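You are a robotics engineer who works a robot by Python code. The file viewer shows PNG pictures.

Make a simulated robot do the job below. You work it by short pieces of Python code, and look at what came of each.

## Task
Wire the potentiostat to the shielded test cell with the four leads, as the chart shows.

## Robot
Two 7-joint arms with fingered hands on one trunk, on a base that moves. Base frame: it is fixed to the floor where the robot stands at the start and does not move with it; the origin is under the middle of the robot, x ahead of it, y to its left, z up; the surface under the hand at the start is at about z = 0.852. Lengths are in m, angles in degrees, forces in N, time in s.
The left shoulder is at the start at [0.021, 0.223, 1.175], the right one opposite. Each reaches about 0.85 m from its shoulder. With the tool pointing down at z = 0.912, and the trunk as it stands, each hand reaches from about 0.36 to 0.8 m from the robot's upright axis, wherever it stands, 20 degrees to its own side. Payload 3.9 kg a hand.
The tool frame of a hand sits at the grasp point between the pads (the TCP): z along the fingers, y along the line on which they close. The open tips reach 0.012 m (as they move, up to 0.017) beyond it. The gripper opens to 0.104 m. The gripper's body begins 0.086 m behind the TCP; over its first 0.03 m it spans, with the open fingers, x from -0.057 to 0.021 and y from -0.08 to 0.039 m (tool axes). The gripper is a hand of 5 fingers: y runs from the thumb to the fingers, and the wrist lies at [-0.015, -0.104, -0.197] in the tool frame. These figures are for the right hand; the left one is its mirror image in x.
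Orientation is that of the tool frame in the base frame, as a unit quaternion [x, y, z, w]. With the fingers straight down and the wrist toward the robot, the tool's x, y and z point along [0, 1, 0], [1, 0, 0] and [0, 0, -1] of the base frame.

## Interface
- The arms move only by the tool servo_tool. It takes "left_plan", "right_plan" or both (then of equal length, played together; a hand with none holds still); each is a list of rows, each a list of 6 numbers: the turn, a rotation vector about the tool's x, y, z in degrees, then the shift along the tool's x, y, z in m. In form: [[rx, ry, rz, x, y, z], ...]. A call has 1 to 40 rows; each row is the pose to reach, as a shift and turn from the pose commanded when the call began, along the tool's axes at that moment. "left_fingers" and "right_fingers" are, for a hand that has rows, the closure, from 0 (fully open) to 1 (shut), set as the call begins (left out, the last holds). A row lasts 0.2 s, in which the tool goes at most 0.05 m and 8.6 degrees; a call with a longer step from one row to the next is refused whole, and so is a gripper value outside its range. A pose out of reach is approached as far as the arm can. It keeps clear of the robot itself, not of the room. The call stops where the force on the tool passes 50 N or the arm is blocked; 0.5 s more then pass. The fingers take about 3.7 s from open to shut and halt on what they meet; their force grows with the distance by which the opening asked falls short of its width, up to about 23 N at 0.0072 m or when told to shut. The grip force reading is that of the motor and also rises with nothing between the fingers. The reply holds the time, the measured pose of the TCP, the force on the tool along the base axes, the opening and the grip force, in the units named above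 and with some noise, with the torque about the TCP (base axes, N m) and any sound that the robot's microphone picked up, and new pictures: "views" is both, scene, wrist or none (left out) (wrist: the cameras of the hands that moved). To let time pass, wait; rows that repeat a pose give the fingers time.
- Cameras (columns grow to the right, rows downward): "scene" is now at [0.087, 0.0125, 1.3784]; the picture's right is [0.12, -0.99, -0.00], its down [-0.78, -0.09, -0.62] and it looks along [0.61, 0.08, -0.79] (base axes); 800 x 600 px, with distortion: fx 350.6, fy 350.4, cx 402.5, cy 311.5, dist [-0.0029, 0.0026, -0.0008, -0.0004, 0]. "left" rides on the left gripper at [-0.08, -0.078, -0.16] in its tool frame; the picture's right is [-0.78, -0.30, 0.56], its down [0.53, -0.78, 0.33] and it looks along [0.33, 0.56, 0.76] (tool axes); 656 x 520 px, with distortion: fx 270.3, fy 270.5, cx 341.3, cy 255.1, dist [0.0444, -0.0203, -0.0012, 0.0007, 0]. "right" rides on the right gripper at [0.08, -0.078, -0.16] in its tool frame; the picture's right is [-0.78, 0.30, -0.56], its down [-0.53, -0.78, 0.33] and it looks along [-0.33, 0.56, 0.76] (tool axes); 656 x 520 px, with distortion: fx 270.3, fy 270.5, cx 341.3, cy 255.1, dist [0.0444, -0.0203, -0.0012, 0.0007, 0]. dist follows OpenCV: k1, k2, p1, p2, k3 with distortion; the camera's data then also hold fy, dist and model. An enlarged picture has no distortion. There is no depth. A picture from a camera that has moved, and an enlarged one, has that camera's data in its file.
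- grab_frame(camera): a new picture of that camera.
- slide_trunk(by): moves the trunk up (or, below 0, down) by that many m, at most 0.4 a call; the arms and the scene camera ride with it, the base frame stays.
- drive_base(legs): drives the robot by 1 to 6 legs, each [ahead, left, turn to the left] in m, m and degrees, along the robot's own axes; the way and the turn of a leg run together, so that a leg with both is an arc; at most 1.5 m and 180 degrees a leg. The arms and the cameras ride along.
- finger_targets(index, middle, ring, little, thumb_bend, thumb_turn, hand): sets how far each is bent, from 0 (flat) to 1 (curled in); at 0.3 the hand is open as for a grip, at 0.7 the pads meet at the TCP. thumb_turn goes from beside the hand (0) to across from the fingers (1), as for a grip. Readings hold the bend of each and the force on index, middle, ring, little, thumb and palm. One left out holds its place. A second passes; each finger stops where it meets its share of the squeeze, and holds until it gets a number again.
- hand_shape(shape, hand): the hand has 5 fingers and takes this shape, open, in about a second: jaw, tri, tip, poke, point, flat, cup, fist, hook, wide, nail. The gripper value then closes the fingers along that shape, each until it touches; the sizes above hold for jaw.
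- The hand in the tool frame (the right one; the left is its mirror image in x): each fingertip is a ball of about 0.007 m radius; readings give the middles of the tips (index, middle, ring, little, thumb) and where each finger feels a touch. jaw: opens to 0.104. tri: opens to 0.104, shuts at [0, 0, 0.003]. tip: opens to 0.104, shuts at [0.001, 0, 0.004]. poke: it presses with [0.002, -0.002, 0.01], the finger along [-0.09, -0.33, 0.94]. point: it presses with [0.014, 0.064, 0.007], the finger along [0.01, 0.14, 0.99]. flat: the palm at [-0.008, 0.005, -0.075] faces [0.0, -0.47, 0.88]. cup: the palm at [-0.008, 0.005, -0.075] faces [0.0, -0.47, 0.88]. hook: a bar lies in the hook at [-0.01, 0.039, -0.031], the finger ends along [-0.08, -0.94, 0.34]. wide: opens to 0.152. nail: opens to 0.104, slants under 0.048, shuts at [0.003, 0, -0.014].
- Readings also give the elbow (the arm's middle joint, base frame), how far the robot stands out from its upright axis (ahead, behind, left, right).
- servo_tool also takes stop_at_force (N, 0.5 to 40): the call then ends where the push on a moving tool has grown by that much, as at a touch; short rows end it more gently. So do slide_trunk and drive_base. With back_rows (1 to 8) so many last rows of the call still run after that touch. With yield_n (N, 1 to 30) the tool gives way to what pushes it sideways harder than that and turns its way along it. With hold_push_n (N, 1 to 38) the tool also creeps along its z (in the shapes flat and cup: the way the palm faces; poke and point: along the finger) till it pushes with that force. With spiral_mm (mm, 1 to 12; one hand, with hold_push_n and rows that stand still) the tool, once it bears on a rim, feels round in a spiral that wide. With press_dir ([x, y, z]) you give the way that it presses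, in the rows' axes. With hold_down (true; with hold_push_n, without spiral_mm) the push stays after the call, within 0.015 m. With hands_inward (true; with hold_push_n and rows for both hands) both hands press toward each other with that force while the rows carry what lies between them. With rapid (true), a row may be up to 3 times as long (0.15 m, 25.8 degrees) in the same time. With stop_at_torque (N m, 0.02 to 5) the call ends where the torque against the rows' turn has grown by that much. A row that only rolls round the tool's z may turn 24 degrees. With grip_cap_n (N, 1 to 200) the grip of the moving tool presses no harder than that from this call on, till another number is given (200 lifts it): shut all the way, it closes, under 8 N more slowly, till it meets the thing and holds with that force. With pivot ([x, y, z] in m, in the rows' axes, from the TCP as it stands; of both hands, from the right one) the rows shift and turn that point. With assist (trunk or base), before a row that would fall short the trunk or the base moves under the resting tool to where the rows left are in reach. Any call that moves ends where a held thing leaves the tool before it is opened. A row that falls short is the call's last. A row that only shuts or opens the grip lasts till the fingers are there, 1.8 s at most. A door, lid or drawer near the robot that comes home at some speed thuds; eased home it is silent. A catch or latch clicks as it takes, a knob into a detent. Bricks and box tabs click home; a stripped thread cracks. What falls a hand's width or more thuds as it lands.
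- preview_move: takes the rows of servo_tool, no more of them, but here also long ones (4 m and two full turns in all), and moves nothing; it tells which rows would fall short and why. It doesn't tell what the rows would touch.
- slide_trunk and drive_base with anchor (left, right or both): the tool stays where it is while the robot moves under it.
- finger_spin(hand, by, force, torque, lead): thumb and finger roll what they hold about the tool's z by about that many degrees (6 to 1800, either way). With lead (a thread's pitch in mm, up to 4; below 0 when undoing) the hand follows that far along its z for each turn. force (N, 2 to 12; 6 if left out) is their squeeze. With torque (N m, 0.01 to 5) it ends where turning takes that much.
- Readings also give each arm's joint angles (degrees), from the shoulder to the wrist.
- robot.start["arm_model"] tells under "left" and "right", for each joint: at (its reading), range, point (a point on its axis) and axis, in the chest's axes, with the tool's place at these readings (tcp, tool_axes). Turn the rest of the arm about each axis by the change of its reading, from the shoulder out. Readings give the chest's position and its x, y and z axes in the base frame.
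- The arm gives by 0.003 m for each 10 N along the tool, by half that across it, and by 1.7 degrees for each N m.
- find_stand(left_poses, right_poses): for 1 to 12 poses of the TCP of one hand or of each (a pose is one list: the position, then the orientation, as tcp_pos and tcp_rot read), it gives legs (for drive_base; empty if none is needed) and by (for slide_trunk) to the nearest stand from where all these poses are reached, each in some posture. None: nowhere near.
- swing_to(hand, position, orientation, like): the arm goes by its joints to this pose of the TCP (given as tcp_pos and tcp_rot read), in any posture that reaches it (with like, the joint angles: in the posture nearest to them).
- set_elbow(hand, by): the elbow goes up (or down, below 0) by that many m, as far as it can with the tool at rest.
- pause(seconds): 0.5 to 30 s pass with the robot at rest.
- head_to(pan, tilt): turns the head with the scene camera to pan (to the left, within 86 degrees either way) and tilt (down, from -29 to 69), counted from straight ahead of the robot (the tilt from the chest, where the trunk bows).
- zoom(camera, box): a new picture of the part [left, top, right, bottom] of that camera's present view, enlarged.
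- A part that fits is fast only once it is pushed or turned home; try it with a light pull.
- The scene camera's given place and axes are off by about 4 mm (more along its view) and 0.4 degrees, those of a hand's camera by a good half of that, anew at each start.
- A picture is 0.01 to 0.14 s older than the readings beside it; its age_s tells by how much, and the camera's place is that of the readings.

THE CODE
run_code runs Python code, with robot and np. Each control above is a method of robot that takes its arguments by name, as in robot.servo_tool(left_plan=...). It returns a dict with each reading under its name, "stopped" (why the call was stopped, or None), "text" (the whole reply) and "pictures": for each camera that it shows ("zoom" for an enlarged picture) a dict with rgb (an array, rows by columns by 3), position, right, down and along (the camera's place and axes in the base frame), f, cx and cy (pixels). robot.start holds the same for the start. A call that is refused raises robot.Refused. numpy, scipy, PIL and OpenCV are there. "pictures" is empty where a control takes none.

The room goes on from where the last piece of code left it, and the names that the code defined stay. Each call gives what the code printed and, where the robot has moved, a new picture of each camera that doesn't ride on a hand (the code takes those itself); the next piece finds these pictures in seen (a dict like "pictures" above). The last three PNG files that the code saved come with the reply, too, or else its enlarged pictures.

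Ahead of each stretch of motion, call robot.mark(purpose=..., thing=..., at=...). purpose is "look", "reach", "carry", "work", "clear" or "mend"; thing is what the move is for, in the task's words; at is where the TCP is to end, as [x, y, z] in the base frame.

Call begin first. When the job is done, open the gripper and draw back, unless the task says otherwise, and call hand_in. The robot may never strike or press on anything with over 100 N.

Request:
begin()

```text
The code runs in /workdir/runs/start0.
time_s: 0.0
left_tcp_pos: [0.3257, 0.4621, 1.1551]
left_tcp_rot: [0.708, 0.706, -0.001, 0.0]
left_wrist_force: [-0.5, 0.3, 0.6]
left_wrist_torque: [-0.04, 0.03, -0.01]
left_grip_width: 0.1033
left_finger_force: 0.0
left_shape: jaw
left_bend: [0.3, 0.3, 0.3, 0.3, 0.3, 0.97]
left_finger forces: [0.0, 0.1, 0.0, 0.0, 0.0, 0.1]
left_fingertips: [[-0.006, 0.0585, 0.003], [0.011, 0.0594, 0.0038], [0.0278, 0.0611, 0.0006], [0.043, 0.0579, -0.0192], [0.0004, -0.0586, 0.0021]]
left_joint angles: [-4.1, 79.9, 53.2, 115.9, 87.4, -101.7, 17.9]
left_elbow: [0.0259, 0.5482, 1.1324]
right_tcp_pos: [0.3681, 0.0197, 1.1758]
right_tcp_rot: [0.707, 0.707, 0.0, 0.001]
right_wrist_force: [0.7, -1.1, -0.3]
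right_wrist_torque: [0.0, 0.01, -0.02]
right_grip_width: 0.1037
right_finger_force: 0.1
right_shape: jaw
right_bend: [0.3, 0.3, 0.3, 0.3, 0.3, 0.97]
right_finger forces: [0.0, 0.0, 0.0, 0.0, 0.0, 0.1]
right_fingertips: [[0.0057, 0.0578, 0.0034], [-0.0107, 0.0592, 0.0033], [-0.0278, 0.059, -0.0004], [-0.0434, 0.0563, -0.0191], [0.0001, -0.0585, 0.0024]]
right_joint angles: [108.2, 12.4, -66.1, 111.9, -103.3, 114.6, -87.7]
right_elbow: [0.3323, -0.2763, 1.2706]
trunk travel left (down, up): [-0.29, 0.101]
robot x, y, heading: [-0.0004, -0.0017, 0.0]
stands out: [0.445, 0.373, 0.615, 0.34]
chest position: [-0.0184, 0.0031, 1.1741]
chest axes: [[0.9992, -0.0001, -0.0387], [0.0, 1.0, -0.0021], [0.0387, 0.0021, 0.9992]]
head pan, tilt: [7.1, 49.5]
at 0 s; pictures: scene
```

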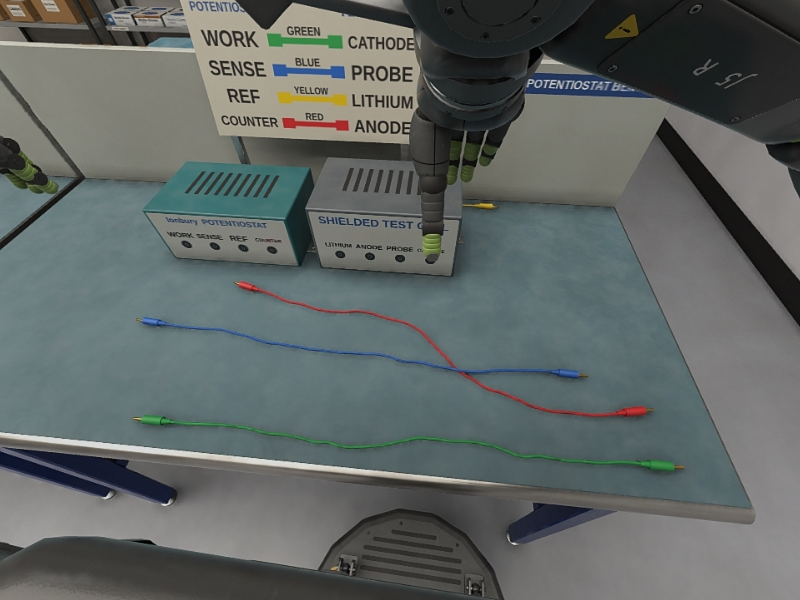

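```python
import numpy as np, cv2
from PIL import Image
s=robot.start
print(s.keys())
print(s['arm_model'])
for k,v in s['pictures'].items():
    print(k,{a:b for a,b in v.items() if a!='rgb'})
z1=robot.zoom(camera='scene',box=[130,140,330,290])
z2=robot.zoom(camera='scene',box=[300,140,520,305])
z3=robot.zoom(camera='scene',box=[170,0,450,170])
print({a:b for a,b in z1['pictures']['zoom'].items() if a!='rgb'}, z1['pictures']['zoom']['rgb'].shape)
print(z1['text'])
```

```text
dict_keys(['stopped', 'text', 'time_s', 'left_tcp_pos', 'left_tcp_rot', 'left_wrist_force', 'left_wrist_torque', 'left_grip_width', 'left_finger_force', 'left_shape', 'left_bend', 'left_finger forces', 'left_fingertips', 'left_joint angles', 'left_elbow', 'right_tcp_pos', 'right_tcp_rot', 'right_wrist_force', 'right_wrist_torque', 'right_grip_width', 'right_finger_force', 'right_shape', 'right_bend', 'right_finger forces', 'right_fingertips', 'right_joint angles', 'right_elbow', 'trunk travel left (down, up)', 'robot x, y, heading', 'stands out', 'chest position', 'chest axes', 'head pan, tilt', 'pictures', 'arm_model'])
{'left': {'at': [-4.11, 79.88, 53.23, 115.91, 87.42, -101.68, 17.93], 'range': [[-66.0, 170.0], [-23.0, 147.0], [-147.0, 147.0], [2.0, 144.0], [-164.0, 164.0], [-115.0, 115.0], [-172.0, 172.0]], 'point': [[0.0397, 0.151, 0.0009], [0.0397, 0.2205, 0.0011], [0.0385, 0.3173, -0.0159], [0.0487, 0.546, -0.0408], [0.1116, 0.5354, 0.0347], [0.2335, 0.4726, 0.1879], [0.2683, 0.4727, 0.1453]], 'axis': [[0.0001, -1.0, -0.0021], [0.9974, 0.0002, -0.0714], [0.0126, -0.9848, 0.1731], [0.7569, -0.1037, -0.6452], [-0.5932, 0.3051, -0.745], [-0.2398, -0.9504, -0.1983], [-0.6325, -0.002, 0.7746]], 'slides': [False, False, False, False, False, False, False], 'tcp': [0.3456, 0.4582, -0.0052], 'tool_axes':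 [[0.0014, 1.0, 0.0037], [0.9992, -0.0015, 0.039], [0.039, 0.0037, -0.9992]]}, 'right': {'at': [108.22, 12.41, -66.06, 111.91, -103.32, 114.58, -87.73], 'range': [[-66.0, 170.0], [-23.0, 147.0], [-147.0, 147.0], [2.0, 144.0], [-164.0, 164.0], [-115.0, 115.0], [-172.0, 172.0]], 'point': [[0.0398, -0.156, 0.0003], [0.0398, -0.2256, 0.0001], [0.1309, -0.2467, 0.0301], [0.3449, -0.2783, 0.109], [0.3344, -0.1878, 0.1473], [0.2746, -0.0012, 0.2095], [0.3093, -0.0011, 0.1669]], 'axis': [[0.0001, -1.0, -0.0021], [0.3128, 0.002, -0.9498], [0.9276, -0.2155, 0.305], [-0.3687, -0.3982, 0.84], [-0.2909, 0.9077, 0.3026], [-0.7742, -0.0375, -0.6318], [0.6322, 0.0026, -0.7748]], 'slides': [False, False, False, False, False, False, False], 'tcp': [0.3865, 0.0144, 0.0165], 'tool_axes': [[0.0001, 1.0, 0.0034], [0.9993, -0.0002, 0.0386], [0.0386, 0.0034, -0.9992]]}}
scene {'position': array([0.087 , 0.0125, 1.3784]), 'right': array([ 0.1227, -0.9924, -0.0026]), 'down': array([-0.7794, -0.0947, -0.6193]), 'along': array([ 0.6144,  0.078 , -0.7852]), 'f': 350.6, 'cx': 402.5, 'cy': 311.5, 'fy': 350.4, 'dist': array([-0.0029,  0.0026, -0.0008, -0.0004,  0.    ]), 'model': 'radial', 'age_s': 0.032}
right {'position': array([0.2914, 0.0994, 1.3361]), 'right': array([ 0.2972, -0.775 ,  0.5578]), 'down': array([-0.7764, -0.5361, -0.3312]), 'along': array([ 0.5557, -0.3347, -0.7611]), 'f': 270.3, 'cx': 341.3, 'cy': 255.1, 'fy': 270.5, 'dist': array([ 0.0444, -0.0203, -0.0012,  0.0007,  0.    ]), 'model': 'radial', 'age_s': 0.025}
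left {'position': array([0.2486, 0.3839, 1.3149]), 'right': array([-0.2973, -0.776 , -0.5562]), 'down': array([-0.7765,  0.5355, -0.3321]), 'along': array([ 0.5555,  0.3332, -0.7618]), 'f': 270.3, 'cx': 341.3, 'cy': 255.1, 'fy': 270.5, 'dist': array([ 0.0444, -0.0203, -0.0012,  0.0007,  0.    ]), 'model': 'radial', 'age_s': 0.029}
{'position': array([0.087 , 0.0125, 1.3784]), 'right': array([ 0.1227, -0.9924, -0.0026]), 'down': array([-0.7794, -0.0947, -0.6193]), 'along': array([ 0.6144,  0.078 , -0.7852]), 'f': 1402.2, 'cx': 1089.7, 'cy': 686.2, 'age_s': 0.032} (602, 800, 3)
4.00 times; it has an f, cx and cy of its own
at 0 s; pictures: 002_zoom.png, 003_zoom.png, 004_zoom.png
```

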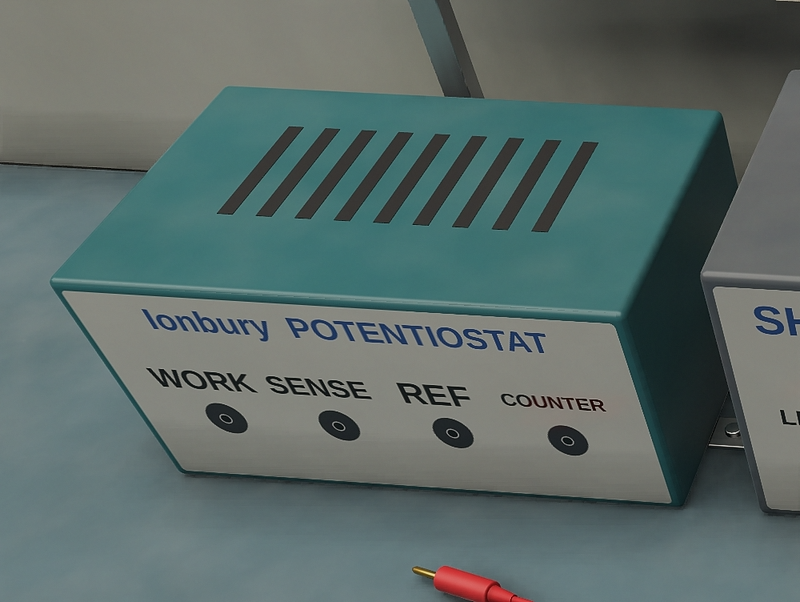

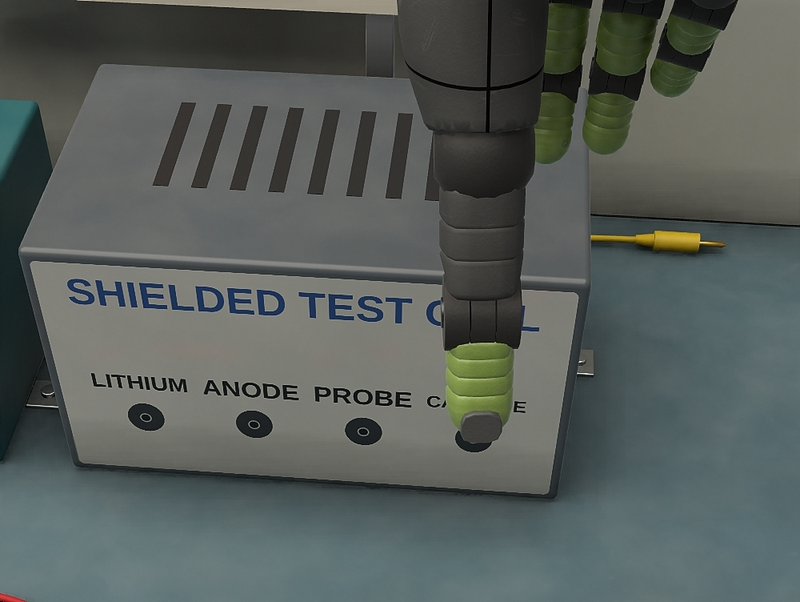

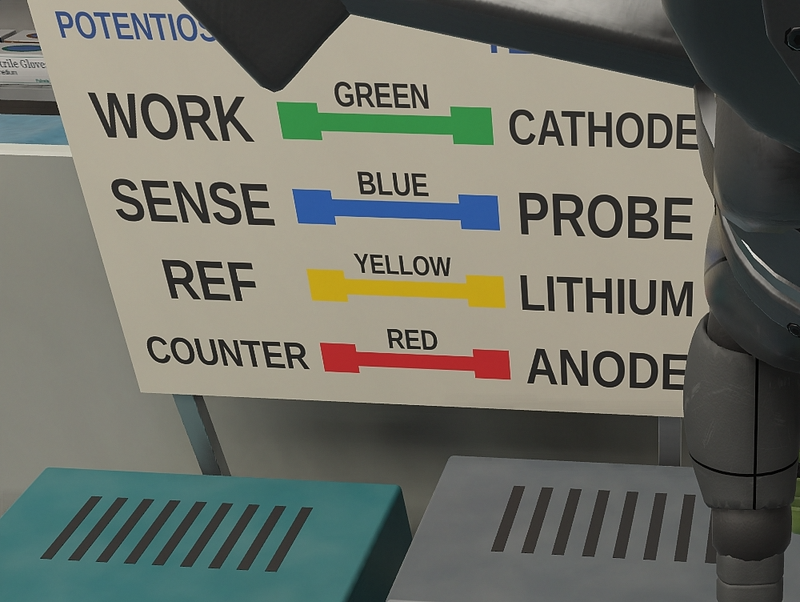

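```python
def save(p,name):
    Image.fromarray(p['rgb'] if isinstance(p,dict) else p).save(name)
L0=robot.grab_frame(camera='left')['pictures']['left']
R0=robot.grab_frame(camera='right')['pictures']['right']
S0=robot.grab_frame(camera='scene')['pictures']['scene']
save(L0,'l.png');save(R0,'r.png')
save(cv2.resize(S0['rgb'],None,fx=2,fy=2,interpolation=cv2.INTER_CUBIC),'s.png')
```

```text
at 0 s; pictures: l.png, r.png, s.png
```

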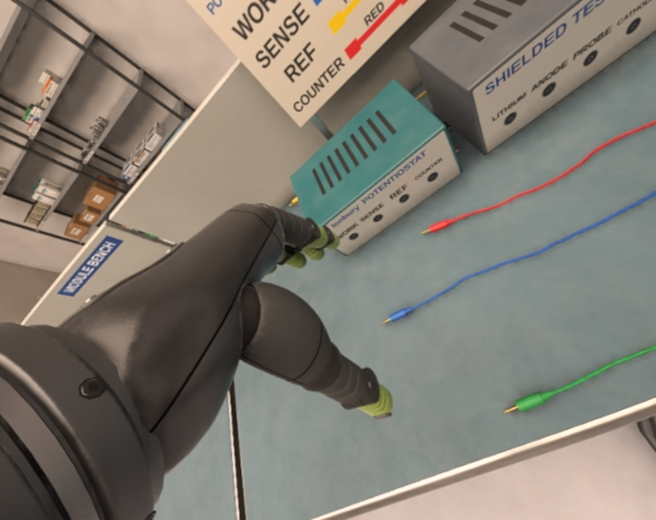

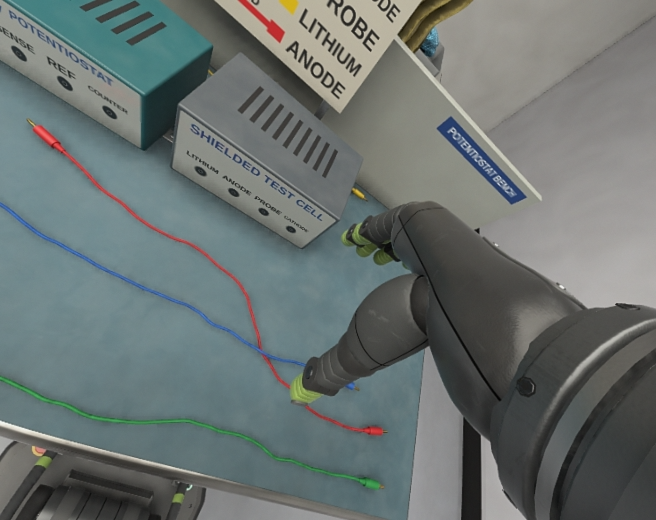

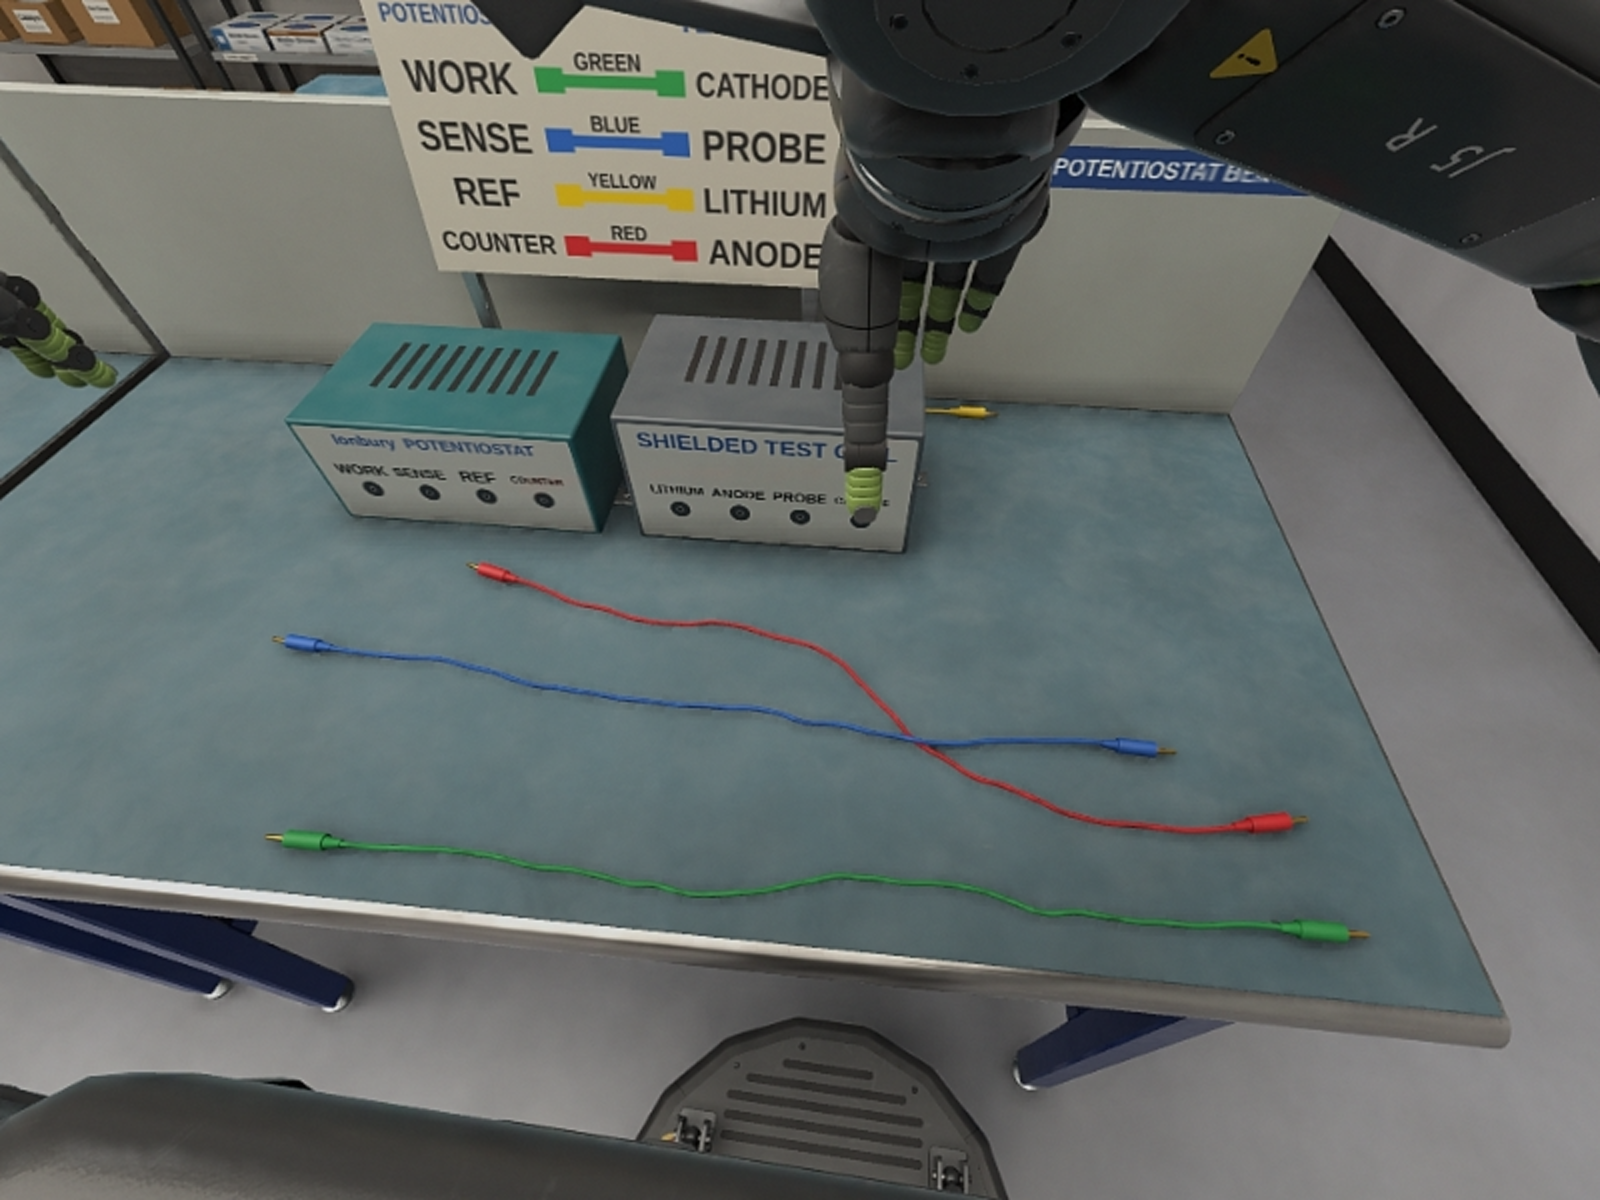

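```python
from scipy.spatial.transform import Rotation as Rot, Slerp
np.set_printoptions(precision=4,suppress=True,linewidth=160)
def ray(p,u,v):
    fx=p['f'];fy=p.get('fy',fx)
    if p.get('dist') is not None:
        K=np.array([[fx,0,p['cx']],[0,fy,p['cy']],[0,0,1.]])
        x,y=cv2.undistortPoints(np.array([[[u,v]]],float),K,np.array(p['dist'],float))[0,0]
    else:
        x=(u-p['cx'])/fx;y=(v-p['cy'])/fy
    d=np.array(p['right'])*x+np.array(p['down'])*y+np.array(p['along'])
    return np.array(p['position'],float),d/np.linalg.norm(d)
def onz(p,u,v,z):
    o,d=ray(p,u,v);return o+d*(z-o[2])/d[2]
def onx(p,u,v,x):
    o,d=ray(p,u,v);return o+d*(x-o[0])/d[0]
def proj(p,P):
    P=np.atleast_2d(P)-np.array(p['position'])
    c=np.stack([P@np.array(p['right']),P@np.array(p['down']),P@np.array(p['along'])],1)
    fx=p['f'];fy=p.get('fy',fx)
    K=np.array([[fx,0,p['cx']],[0,fy,p['cy']],[0,0,1.]])
    d=np.array(p['dist'],float) if p.get('dist') is not None else np.zeros(5)
    return cv2.projectPoints(c,np.zeros(3),np.zeros(3),K,d)[0][:,0]
def tri(obs):
    A=np.zeros((3,3));b=np.zeros(3);rs=[]
    for p,u,v in obs:
        o,d=ray(p,u,v);M=np.eye(3)-np.outer(d,d);A+=M;b+=M@o;rs.append((o,M))
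    X=np.linalg.solve(A,b)
    return X,np.array([np.linalg.norm(M@(X-o)) for o,M in rs])
def zoom(cam,box):
    return robot.zoom(camera=cam,box=[int(b) for b in box])['pictures']['zoom']
ZS1=z1['pictures']['zoom'];ZS2=z2['pictures']['zoom']
ZL1=zoom('left',[280,130,470,270]);ZL2=zoom('left',[470,0,656,160]);ZR1=zoom('right',[160,100,380,265])
```

```text
at 0 s; pictures: 008_zoom.png, 009_zoom.png, 010_zoom.png
```

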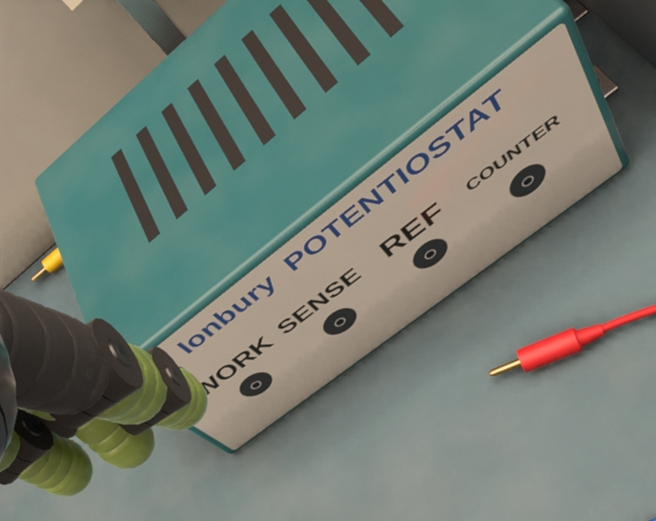

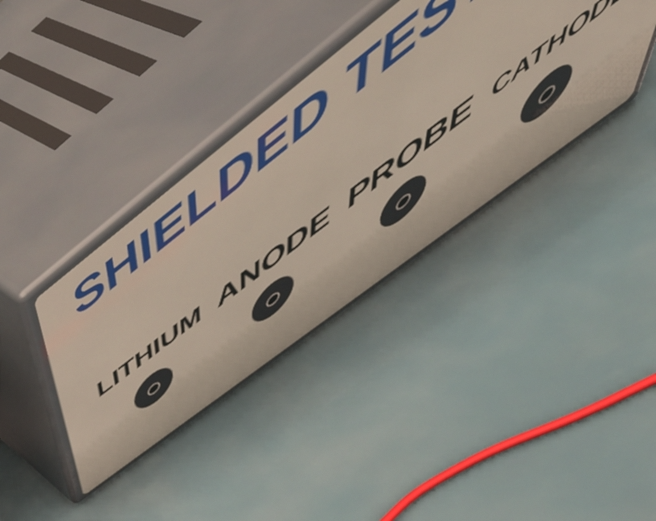

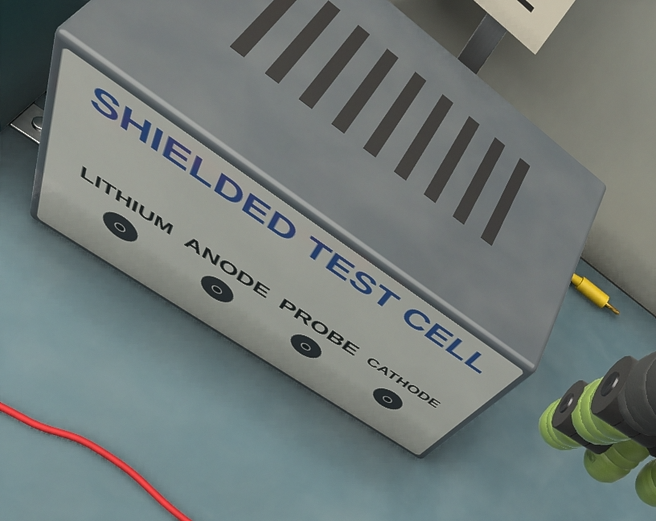

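```python
ZR2=zoom('right',[0,30,170,170])
so={'WORK':[(ZS1,226,418.5),(ZL1,255.5,384)],'SENSE':[(ZS1,339,425.5),(ZL1,340,321)],'REF':[(ZS1,452.5,433),(ZL1,430.5,253.5)],'COUNTER':[(ZS1,568,440.5),(ZL1,527.5,180.5)],
'LITHIUM':[(ZS2,146,417),(ZL2,153.5,388),(ZR1,120,227)],'ANODE':[(ZS2,254,424.5),(ZL2,273,299),(ZR1,217,289)],'PROBE':[(ZS2,363.5,431.5),(ZL2,403,201.5),(ZR1,306,346)],'CATHODE':[(ZL2,546,94),(ZR1,387.5,399)]}
for k,o in so.items(): print(k,*tri(o))
print('pot BL',*tri([(ZS1,183,474),(ZL1,233,453)]))
print('pot BR',*tri([(ZS1,682,507),(ZL1,629,167)]))
print('pot TFR',*tri([(ZS1,625,317),(ZL1,568,8)]))
print('pot TBL',*tri([(ZS1,227,86),(ZL1,36,180)]))
print('cell BL',*tri([(ZS2,74,466),(ZL2,79,500),(ZR1,32,218)]))
print('cell BR',*tri([(ZS2,556,499),(ZR1,421,459)]))
print('cell TFL',*tri([(ZS2,21,249),(ZL2,20,294),(ZR1,58,33)]))
print('cell TFR',*tri([(ZS2,589,281),(ZR1,535,368)]))
print('red tip',*tri([(ZS1,413,570),(ZL1,490,374)]))
print('yel R tip',*tri([(ZS2,726,245),(ZR1,620,315)]))
print('yel L tip',onz(ZL1,31,280,.859),onz(ZL1,47,266,.859))
print('wall',onz(ZS2,600,214,.852),onz(ZS2,799,225,.852),onz(ZS1,0,163,.852),onz(ZS1,145,171,.852))
print('table',onz(S0,0,433,.852),onz(S0,750,508,.852),onz(S0,614,206,.852),onz(S0,84,178,.852),onz(S0,0,248,.852))
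print('chart BL',*tri([(S0,219.5,135),(L0,301,126)]))
ZP1=zoom('scene',[540,355,674,455]);ZP2=zoom('scene',[115,305,275,440])
```

```text
WORK [0.5829 0.5274 0.8929] [0.0043 0.0043]
SENSE [0.5839 0.4656 0.8939] [0.0041 0.0041]
REF [0.5848 0.4044 0.8949] [0.0038 0.0038]
COUNTER [0.5865 0.3436 0.8952] [0.0035 0.0035]
LITHIUM [0.5873 0.2029 0.8989] [0.0034 0.0025 0.0015]
ANODE [0.5883 0.143  0.8998] [0.0031 0.0023 0.0019]
PROBE [0.5898 0.0832 0.9003] [0.003  0.0021 0.0023]
CATHODE [0.5874 0.0268 0.9043] [0.001 0.001]
pot BL [0.582  0.5746 0.8494] [0.0046 0.0046]
pot BR [0.5884 0.2951 0.8516] [0.0039 0.0039]
pot TFR [0.5918 0.294  0.9722] [0.0029 0.0029]
pot TBL [0.7707 0.5863 0.9676] [0.0039 0.0039]
cell BL [0.586  0.2501 0.8573] [0.0028 0.0023 0.0006]
cell BR [ 0.6002 -0.0257  0.8512] [0.0027 0.0027]
cell TFL [0.5892 0.2508 1.0016] [0.0035 0.001  0.0026]
cell TFR [ 0.6022 -0.0251  0.9984] [0.003 0.003]
red tip [0.5229 0.414  0.8573] [0.0041 0.0041]
yel R tip [ 0.8483 -0.1323  0.8556] [0.0026 0.0026]
yel L tip [0.8261 0.6805 0.859 ] [0.8267 0.6621 0.859 ]
wall [ 0.8835 -0.0491  0.852 ] [ 0.8868 -0.187   0.852 ] [0.8592 0.8559 0.852 ] [0.8617 0.7524 0.852 ]
table [0.1942 0.6364 0.852 ] [ 0.225  -0.4325  0.852 ] [ 0.8963 -0.4196  0.852 ] [0.8552 0.9875 0.852 ] [0.5688 0.9788 0.852 ]
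chart BL [0.7897 0.4929 1.0241] [0.0019 0.0019]
at 0 s; pictures: 011_zoom.png, 012_zoom.png, 013_zoom.png
```

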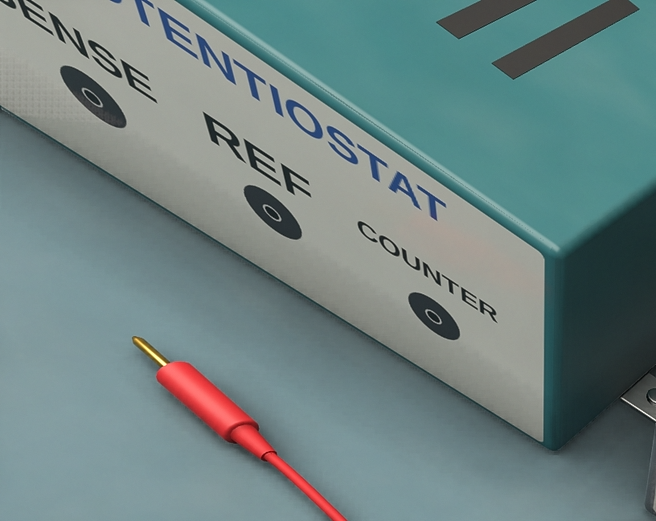

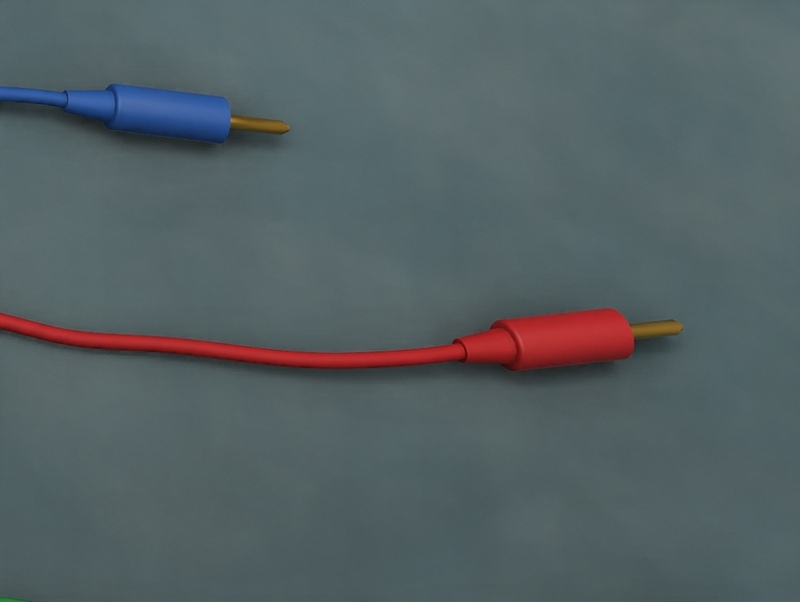

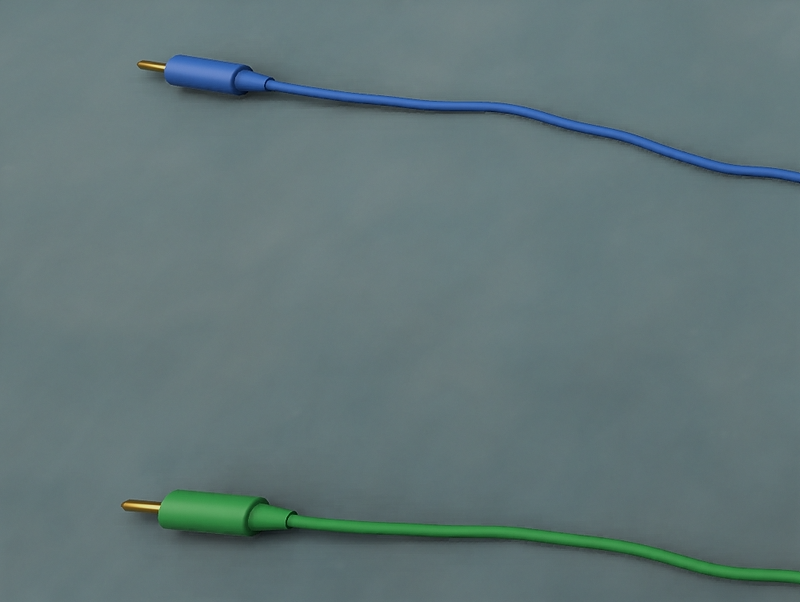

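```python
print('SENSE',*tri([(ZL1,340,321),(ZR2,93,97)]),*tri([(ZS1,339,425.5),(ZR2,93,97)]))
print('REF',*tri([(ZL1,430.5,253.5),(ZR2,272.5,212.5)]),*tri([(ZS1,452.5,433),(ZR2,272.5,212.5)]))
print('COUNTER',*tri([(ZL1,527.5,180.5),(ZR2,434,317)]),*tri([(ZS1,568,440.5),(ZR2,434,317)]))
zc=.859
def show(n,p,pts):
    P=[onz(p,u,v,zc) for u,v in pts]
    print(n,*P,[round(np.linalg.norm(P[i+1]-P[i]),4) for i in range(len(P)-1)])
    return P
show('redR',ZP1,[(683,326),(629,333),(505,346),(458,351)])
show('redR w',ZP1,[(567,313),(573,365)])
show('redR pin w',ZP1,[(657,321.5),(659,338)])
show('blueR',ZP1,[(290,128),(227,120),(112,106),(65,100)])
show('blueL',ZP2,[(137,64),(168,69),(243,80),(271,85)])
show('greenL',ZP2,[(121,505),(163,509),(256,516),(293,519)])
show('redL',ZR2,[(133,338),(168,373),(243,431),(271,458)])
show('redL',ZS1,[(413,570),(438,577),(495,592)])
g=show('green',S0,[(168,422),(230,426),(350,447),(420,438),(480,443),(520,456),(642,463)])
show('greenR',S0,[(685,468),(674,467),(650,465)])
show('blue',S0,[(167,325),(220,330),(270,343),(380,355),(460,371),(552,372)])
show('red',S0,[(260,291),(330,311),(360,312),(415,327),(460,371),(540,409),(590,415),(617,412)]);
ZP3=zoom('scene',[600,420,720,510]);ZY=zoom('left',[270,40,470,220]);ZYr=zoom('right',[180,0,460,230])
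```

```text
SENSE [0.5824 0.4671 0.8917] [0.0014 0.0014] [0.5701 0.4497 0.9129] [0.0006 0.0006]
REF [0.5831 0.4056 0.8934] [0.0014 0.0014] [0.5724 0.3925 0.912 ] [0.0009 0.0009]
COUNTER [0.584  0.3447 0.8947] [0.0012 0.0012] [0.5744 0.3345 0.9114] [0.0013 0.0013]
redR [ 0.3491 -0.3462  0.859 ] [ 0.3455 -0.3318  0.859 ] [ 0.3379 -0.299   0.859 ] [ 0.3351 -0.2867  0.859 ] [np.float64(0.0149), np.float64(0.0336), np.float64(0.0127)]
redR w [ 0.3492 -0.3174  0.859 ] [ 0.3348 -0.315   0.859 ] [np.float64(0.0146)]
redR pin w [ 0.3496 -0.3399  0.859 ] [ 0.345 -0.339  0.859] [np.float64(0.0047)]
blueR [ 0.3957 -0.2568  0.859 ] [ 0.3962 -0.24    0.859 ] [ 0.3967 -0.2091  0.859 ] [ 0.3971 -0.1964  0.859 ] [np.float64(0.0168), np.float64(0.0309), np.float64(0.0127)]
blueL [0.415  0.5537 0.859 ] [0.4141 0.5393 0.859 ] [0.4126 0.5051 0.859 ] [0.4115 0.4921 0.859 ] [np.float64(0.0144), np.float64(0.0343), np.float64(0.013)]
greenL [0.2374 0.4473 0.859 ] [0.2378 0.4322 0.859 ] [0.2394 0.3992 0.859 ] [0.2399 0.3861 0.859 ] [np.float64(0.0151), np.float64(0.033), np.float64(0.0131)]
redL [0.5223 0.4139 0.859 ] [0.5172 0.3978 0.859 ] [0.5124 0.3677 0.859 ] [0.5085 0.3547 0.859 ] [np.float64(0.0168), np.float64(0.0305), np.float64(0.0136)]
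redL [0.5264 0.4129 0.859 ] [0.5233 0.3984 0.859 ] [0.517  0.3659 0.859 ] [np.float64(0.0149), np.float64(0.033)]
green [0.2387 0.3902 0.859 ] [0.2443 0.2944 0.859 ] [0.2362 0.1088 0.859 ] [0.2614 0.0095 0.859 ] [ 0.2648 -0.0779  0.859 ] [ 0.2532 -0.1342  0.859 ] [ 0.2643 -0.3037  0.859 ] [np.float64(0.096), np.float64(0.1858), np.float64(0.1025), np.float64(0.0875), np.float64(0.0575), np.float64(0.1698)]
greenR [ 0.2646 -0.3611  0.859 ] [ 0.2642 -0.3464  0.859 ] [ 0.2629 -0.314   0.859 ] [np.float64(0.0147), np.float64(0.0324)]
blue [0.4097 0.4891 0.859 ] [0.4108 0.3875 0.859 ] [0.3948 0.2874 0.859 ] [0.3942 0.0908 0.859 ] [ 0.3797 -0.0464  0.859 ] [ 0.3962 -0.198   0.859 ] [np.float64(0.1016), np.float64(0.1014), np.float64(0.1966), np.float64(0.1379), np.float64(0.1525)]
red [0.5106 0.3505 0.859 ] [0.4781 0.2002 0.859 ] [0.4825 0.1435 0.859 ] [0.4604 0.0371 0.859 ] [ 0.3797 -0.0464  0.859 ] [ 0.3282 -0.1707  0.859 ] [ 0.3276 -0.2455  0.859 ] [ 0.3375 -0.2877  0.859 ] [np.float64(0.1538), np.float64(0.0569), np.float64(0.1087), np.float64(0.1161), np.float64(0.1346), np.float64(0.0748), np.float64(0.0433)]
at 0 s; pictures: 014_zoom.png, 015_zoom.png, 016_zoom.png
```

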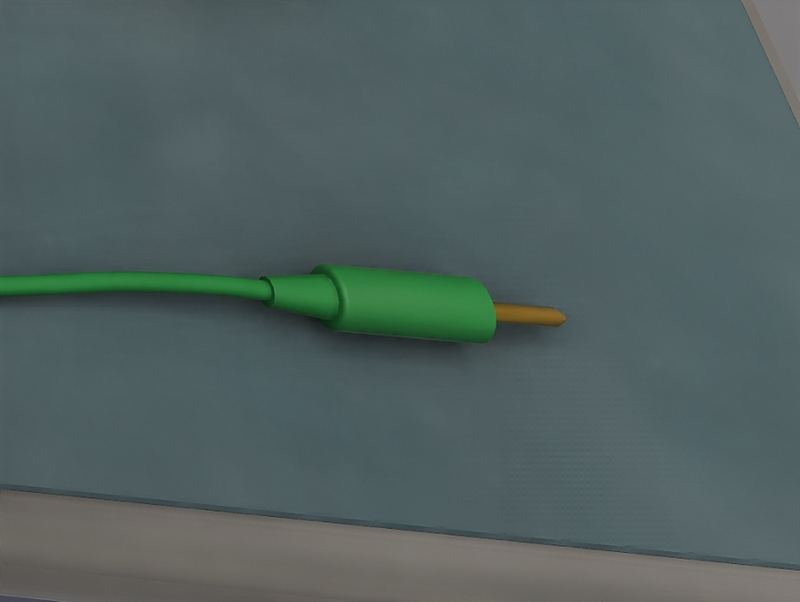

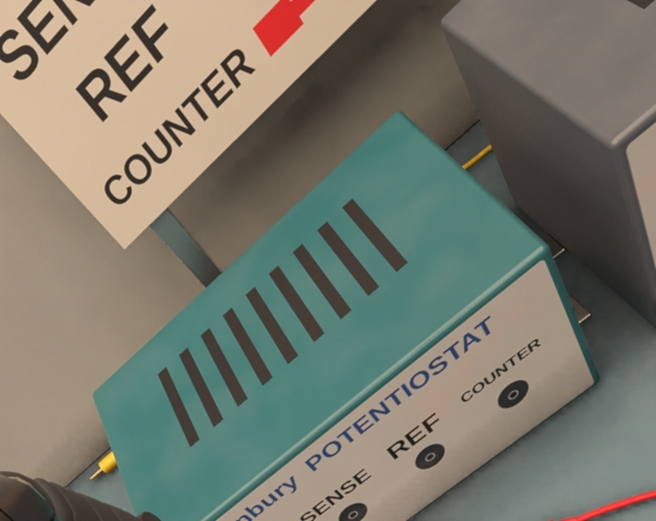

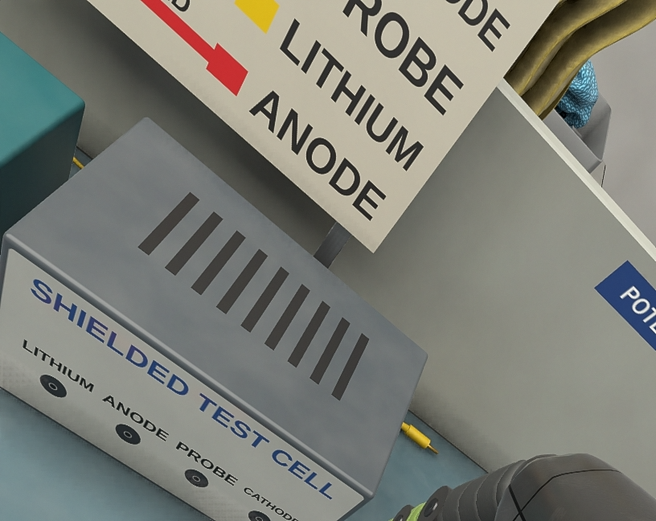

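```python
def vline(obs):
    A=[];b=[]
    for p,u,v in obs:
        o,d=ray(p,u,v);n=np.array([-d[1],d[0]]);n/=np.linalg.norm(n);A.append(n);b.append(n@o[:2])
    return np.linalg.lstsq(np.array(A),np.array(b),rcond=None)[0]
print('post L',vline([(ZY,165,222),(ZY,208,275),(ZS1,430,2),(ZS1,462,95)]))
print('post R',vline([(ZYr,338,232),(ZYr,323,260),(ZS2,381,20),(ZS2,380,72)]))
print('chart BR',onz(ZYr,374,253,1.024), 'chart BL',tri([(ZY,125,248),(z3['pictures']['zoom'],140,392)]))
print('cable in gap',onz(ZY,478,156,.854),onz(ZYr,78,163,.854),'wall',onz(ZY,462,135,.852),onz(ZYr,85,152,.852))
print('yelR',onz(ZR1,620,315,.859),onz(ZR1,605,301,.859),onz(ZR1,583,284,.859),'wall',onz(ZR1,590,266,.852),onz(ZR1,650,313,.852))
print('yelR s',onz(ZS2,726,245,.859),onz(ZS2,698,243,.859),onz(ZS2,654,241,.859))
print('cell TBR',onz(ZYr,428,355,1.0),'TBL',onz(ZYr,147,117,1.0))
print('wall top',onx(S0,100,44,.858),onx(R0,541,200,.896))
from scipy.optimize import least_squares
AM=s['arm_model']
def fk(h,q):
    m=AM[h];R=np.eye(3);t=np.zeros(3);pts=[]
    for i in range(7):
        a=np.array(m['axis'][i]);p=np.array(m['point'][i])
        pts.append(R@p+t)
        Ri=cv2.Rodrigues(a/np.linalg.norm(a)*np.radians(q[i]-m['at'][i]))[0]
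        t=R@(p-Ri@p)+t;R=R@Ri
    return R@np.array(m['tcp'])+t,R@np.array(m['tool_axes']).T,np.array(pts)
CP=np.array(s['chest position']);CR=np.array(s['chest axes']).T
for h in('left','right'):
    p,R,pts=fk(h,AM[h]['at']);print(CP+CR@p,CR@R,CP+pts@CR.T)
ZH=zoom('right',[270,170,560,420]);ZH2=zoom('scene',[370,90,560,280])
```

```text
post L [0.8048 0.4661]
post R [0.8444 0.1022]
chart BR [0.7952 0.0707 1.024 ] chart BL (array([0.7912, 0.4951, 1.0227]), array([0.0023, 0.0023]))
cable in gap [0.8304 0.2545 0.854 ] [0.8451 0.3303 0.854 ] wall [0.8663 0.2513 0.852 ] [0.8661 0.3352 0.852 ]
yelR [ 0.8412 -0.1282  0.859 ] [ 0.8431 -0.1093  0.859 ] [ 0.8422 -0.0832  0.859 ] wall [ 0.8757 -0.0855  0.852 ] [ 0.8785 -0.1608  0.852 ]
yelR s [ 0.847  -0.1334  0.859 ] [ 0.847  -0.1147  0.859 ] [ 0.8458 -0.0851  0.859 ]
cell TBR [ 0.7722 -0.0175  1.    ] TBL [0.7647 0.2581 1.    ]
wall top [0.858  0.7149 1.16  ] [ 0.896  -0.4161  1.1457]
[0.3267 0.4613 1.1546] [[ 0.0015  0.9999  0.0003]
 [ 1.     -0.0015  0.0016]
 [ 0.0015  0.0003 -0.9999]] [[0.0213 0.1541 1.1731]
 [0.0213 0.2236 1.1732]
 [0.0195 0.3204 1.1561]
 [0.0287 0.549  1.1303]
 [0.0945 0.5386 1.2033]
 [0.2222 0.4761 1.3518]
 [0.2553 0.4761 1.3079]]
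[0.3684 0.0175 1.1756] [[ 0.0002  1.     -0.0001]
 [ 1.     -0.0002  0.0013]
 [ 0.0013 -0.0001 -0.9999]] [[ 0.0214 -0.1529  1.1732]
 [ 0.0214 -0.2225  1.1731]
 [ 0.1136 -0.2435  1.1996]
 [ 0.3304 -0.275   1.2702]
 [ 0.3214 -0.1844  1.3087]
 [ 0.2641  0.0023  1.3728]
 [ 0.2971  0.0023  1.3289]]
at 0 s; pictures: 017_zoom.png, 018_zoom.png
```

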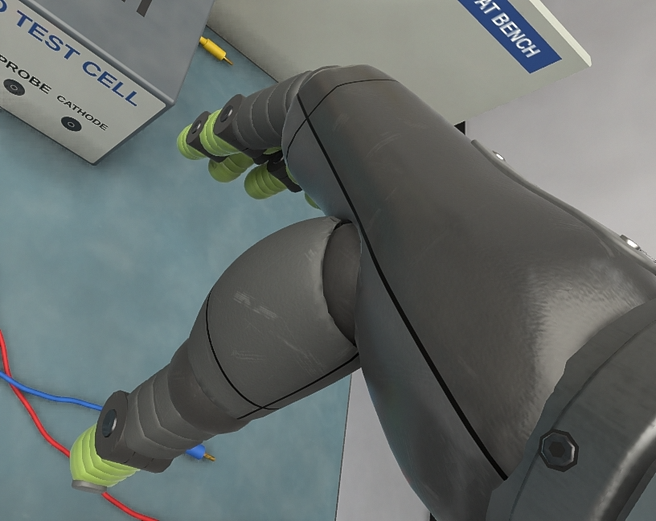

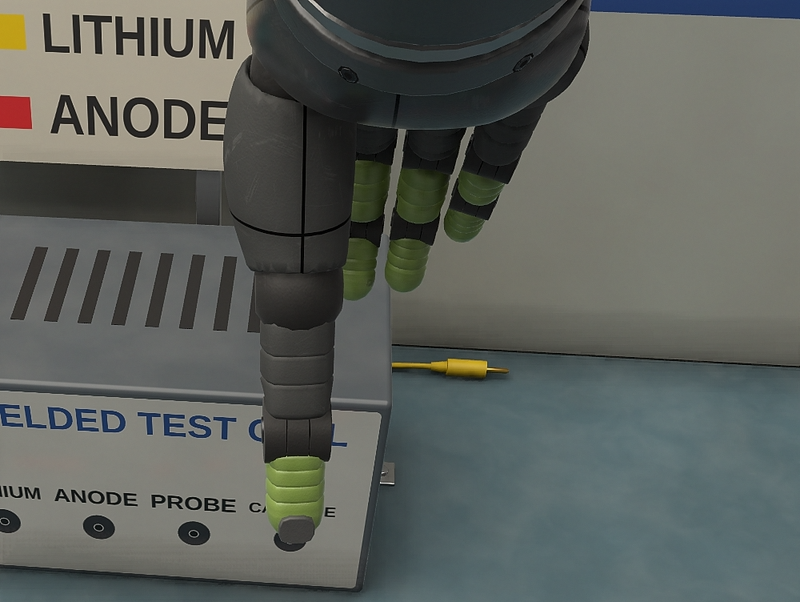

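```python
def Rz(d):return Rot.from_euler('z',d,degrees=True).as_matrix()
def Ry(d):return Rot.from_euler('y',d,degrees=True).as_matrix()
def Rx(d):return Rot.from_euler('x',d,degrees=True).as_matrix()
def gR(h,psi,a=12,r=0):
    # pin heading psi, lean a away from pin, roll r (>0: wrist moves to the fingers' side)
    if h=='right': B=np.diag([1.,-1,-1]);sg=1
    else: B=np.diag([-1.,1,-1]);sg=-1
    return Rz(psi)@Rx(sg*r)@Ry(-a)@B
def ik(h,P,R,q0,cp=None,cr=None,w=0.002):
    cp=CP if cp is None else cp;cr=CR if cr is None else cr
    Pl=cr.T@(np.array(P)-cp);Rl=cr.T@R
    rg=np.array(AM[h]['range']);mid=rg.mean(1);half=(rg[:,1]-rg[:,0])/2
    def f(q):
        p,r,_=fk(h,q)
        return np.r_[(p-Pl)*3,cv2.Rodrigues(r@Rl.T)[0].ravel(),w*((q-mid)/half)**5]
    o=least_squares(f,np.clip(q0,rg[:,0]+.01,rg[:,1]-.01),bounds=(rg[:,0],rg[:,1]),x_scale=30,max_nfev=60)
    q=o.x;e=np.linalg.norm(o.fun[:6]);return q,e,np.minimum(q-rg[:,0],rg[:,1]-q).min(),cp+cr@fk(h,q)[2][3]
def mir(q):return np.array(q)*[1,1,-1,1,-1,-1,-1]
qR=np.array([40,60,-60,90,-90,80,60.]);Q0={'right':qR,'left':mir(qR)}
import time;t=time.time()
for dz in(0,0.1):
  for by in(0,0.15):
    cp=CP+[0,by,dz];print('---',by,dz)
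    for n,h,P,psi,r in [('redR','right',(.342,-.315,.863),-77,0),('blueR','right',(.396,-.225,.863),-91,0),('greenR','right',(.264,-.33,.863),-88,0),
      ('redL','left',(.516,.383,.863),79,0),('blueL','left',(.41,.522,.863),88,0),('greenL','left',(.238,.415,.863),92,0),
      ('WORK','left',(.56,.527,.897),1.6,0),('COUNTER','left',(.56,.345,.897),1.6,0),('COUNTER','left',(.56,.345,.897),1.6,25),('CATH','right',(.57,.025,.897),1.6,0),('LITH','right',(.57,.2,.897),1.6,0),('LITH','right',(.57,.2,.897),1.6,25),
      ('redL','right',(.516,.383,.863),79,0),('COUNTER','right',(.56,.345,.897),1.6,25)]:
        q0=Q0[h].copy()
        if abs(psi)>45 and (h=='right')==(psi<0): q0[6]*=2.4
        q,e,m,el=ik(h,P,gR(h,psi,12,r),q0,cp)
        print(n,h,r,q.round(0),'err %.3f margin %.0f'%(e,m),el.round(2))
print(time.time()-t)
```

```text
--- 0 0
redR right 0 [  99.   46. -121.  102.  -75.   98.   43.] err 0.000 margin 17 [ 0.26 -0.45  1.19]
blueR right 0 [ 84.  33. -99.  83. -73. 107.  57.] err 0.000 margin 8 [ 0.3  -0.39  1.13]
greenR right 0 [  93.   60. -115.  116.  -76.   99.   57.] err 0.000 margin 16 [ 0.2  -0.5   1.17]
redL left 0 [  85.   29. -103.   44.   90. -112. -172.] err 0.016 margin 0 [0.32 0.36 1.13]
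blueL left 0 [  94.   53. -119.   63.   97. -104. -171.] err 0.000 margin 1 [0.23 0.47 1.17]
greenL left 0 [ -51.  122.   16.  115.  111.  -80. -139.] err 0.000 margin 15 [0.18 0.5  1.27]
WORK left 0 [ 50.   6.  30.  73. -45. -86.  56.] err 0.000 margin 29 [0.27 0.27 0.97]
COUNTER left 0 [  42.   -3.    7.   84.  -45. -104.   72.] err 0.000 margin 11 [0.25 0.21 0.94]
COUNTER left 25 [  46.   28.  -15.   83.   20. -113.  102.] err 0.000 margin 2 [0.24 0.37 0.98]
CATH right 0 [  89.  -18. -108.   38. -108.  102.  -32.] err 0.000 margin 5 [ 0.33 -0.1   1.15]
LITH right 0 [  83.  -23.  -90.   43. -126.  105.  -26.] err 0.318 margin 0 [ 0.31 -0.08  1.12]
LITH right 25 [  85.  -23.  -90.   36. -111.   88.  -26.] err 0.125 margin 0 [ 0.31 -0.08  1.14]
redL right 0 [ 73. -23. -90.  55.  32. -68. 101.] err 0.345 margin 0 [ 0.3  -0.08  1.08]
COUNTER right 25 [  84.  -23.  -90.   46. -112.   82.  -16.] err 0.431 margin 0 [ 0.31 -0.08  1.13]
--- 0.15 0
redR right 0 [ 100.   63. -122.   94.  -87.  103.   21.] err 0.000 margin 12 [ 0.19 -0.36  1.18]
blueR right 0 [  89.   49. -108.   81.  -77.  107.   37.] err 0.000 margin 8 [ 0.25 -0.31  1.16]
greenR right 0 [  85.   78. -104.  105.  -90.  108.   30.] err 0.000 margin 7 [ 0.11 -0.39  1.16]
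redL left 0 [  90.   11. -119.   42.  112. -108. -160.] err 0.000 margin 7 [0.35 0.42 1.15]
blueL left 0 [  80.   47.  -92.   78.   94. -115. -145.] err 0.000 margin 0 [0.25 0.6  1.12]
greenL left 0 [  89.   53. -110.  121.  107.  -94. -108.] err 0.000 margin 21 [0.23 0.63 1.15]
WORK left 0 [  42.    2.    6.   84.  -40. -104.   72.] err 0.000 margin 11 [0.25 0.39 0.94]
COUNTER left 0 [  43.  -15.   -5.   79.  -51. -111.   85.] err 0.000 margin 4 [0.24 0.28 0.95]
COUNTER left 25 [  54.   22.  -38.   86.   30. -115.  127.] err 0.000 margin 0 [0.27 0.48 0.99]
CATH right 0 [  94.   10. -110.   71. -109.   99.  -26.] err 0.000 margin 16 [ 0.35 -0.11  1.18]
LITH right 0 [  82.  -23.  -90.   29. -130.  106.  -38.] err 0.009 margin 0 [0.31 0.07 1.12]
LITH right 25 [  86.   -3.  -92.   57. -109.   91.  -25.] err 0.000 margin 20 [ 0.35 -0.04  1.14]
redL right 0 [ 65. -22. -74.  54.  18. -79.  87.] err 0.000 margin 1 [0.29 0.07 1.04]
COUNTER right 25 [  85.  -23.  -90.   36. -111.   89.  -25.] err 0.100 margin 0 [0.31 0.07 1.14]
--- 0 0.1
redR right 0 [  79.   44. -112.   92.  -87.   95.   41.] err 0.000 margin 20 [ 0.26 -0.44  1.21]
blueR right 0 [  80.   27. -112.   73.  -72.   94.   49.] err 0.000 margin 21 [ 0.31 -0.36  1.2 ]
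greenR right 0 [ 66.  57. -98. 106. -91.  98.  54.] err 0.000 margin 17 [ 0.2  -0.49  1.18]
redL left 0 [  76.   24. -106.   37.   90. -101. -172.] err 0.063 margin 0 [0.31 0.34 1.18]
blueL left 0 [  75.   48. -106.   53.   90.  -98. -172.] err 0.020 margin 0 [0.24 0.46 1.2 ]
greenL left 0 [  60.   69.  -93.  105.   86.  -97. -136.] err 0.000 margin 18 [0.13 0.52 1.2 ]
WORK left 0 [ 40.  16.  14.  64. -28. -81.  74.] err 0.000 margin 34 [0.23 0.32 1.04]
COUNTER left 0 [ 35.   8.  -8.  76. -27. -99.  92.] err 0.000 margin 16 [0.21 0.27 1.01]
COUNTER left 25 [  37.   17.   -4.   76.    5. -100.   94.] err 0.000 margin 15 [0.21 0.32 1.03]
CATH right 0 [  71.  -23.  -90.   22. -138.   96.  -38.] err 0.012 margin 0 [ 0.3  -0.08  1.17]
LITH right 0 [  71.  -23.  -90.   40. -136.   98.  -26.] err 0.350 margin 0 [ 0.3  -0.08  1.17]
LITH right 25 [  74.  -23.  -90.   32. -121.   80.  -26.] err 0.159 margin 0 [ 0.3  -0.08  1.18]
redL right 0 [ 61. -23. -90.  49.  20. -61. 102.] err 0.381 margin 0 [ 0.27 -0.08  1.12]
COUNTER right 25 [  72.  -23.  -90.   43. -123.   76.  -17.] err 0.459 margin 0 [ 0.3  -0.08  1.17]
--- 0.15 0.1
redR right 0 [  72.   59. -102.   84.  -98.   99.   20.] err 0.000 margin 16 [ 0.19 -0.34  1.21]
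blueR right 0 [  74.   44. -102.   71.  -85.  100.   33.] err 0.000 margin 15 [ 0.26 -0.29  1.19]
greenR right 0 [  70.   71. -103.   95.  -95.   95.   29.] err 0.000 margin 20 [ 0.14 -0.38  1.22]
redL left 0 [  74.    1. -106.   15.   93. -106. -172.] err 0.000 margin 0 [0.33 0.36 1.16]
blueL left 0 [  77.   41. -107.   68.   96.  -99. -150.] err 0.000 margin 16 [0.27 0.57 1.2 ]
greenL left 0 [  69.   50. -104.  111.   94.  -91. -112.] err 0.000 margin 24 [0.23 0.61 1.18]
WORK left 0 [ 35.  10.  -4.  76. -27. -97.  89.] err 0.000 margin 18 [0.21 0.43 1.01]
COUNTER left 0 [  39.   -3.  -23.   71.  -28. -108.  106.] err 0.000 margin 7 [0.23 0.35 1.02]
COUNTER left 25 [  40.   11.  -24.   79.    9. -105.  115.] err 0.000 margin 10 [0.23 0.43 1.03]
CATH right 0 [  78.    8. -103.   62. -125.   96.  -28.] err 0.000 margin 19 [ 0.34 -0.1   1.19]
LITH right 0 [  71.  -23.  -90.   25. -138.   97.  -36.] err 0.055 margin 0 [0.3  0.07 1.17]
LITH right 25 [  75.   -6.  -92.   48. -118.   83.  -27.] err 0.000 margin 17 [ 0.33 -0.02  1.18]
redL right 0 [ 62. -23. -90.  42.  24. -64.  96.] err 0.021 margin 0 [0.28 0.07 1.13]
COUNTER right 25 [  73.  -23.  -90.   33. -121.   81.  -26.] err 0.134 margin 0 [0.3  0.07 1.18]
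1.8712005615234375
at 0 s; pictures: none, as the robot has not moved
```

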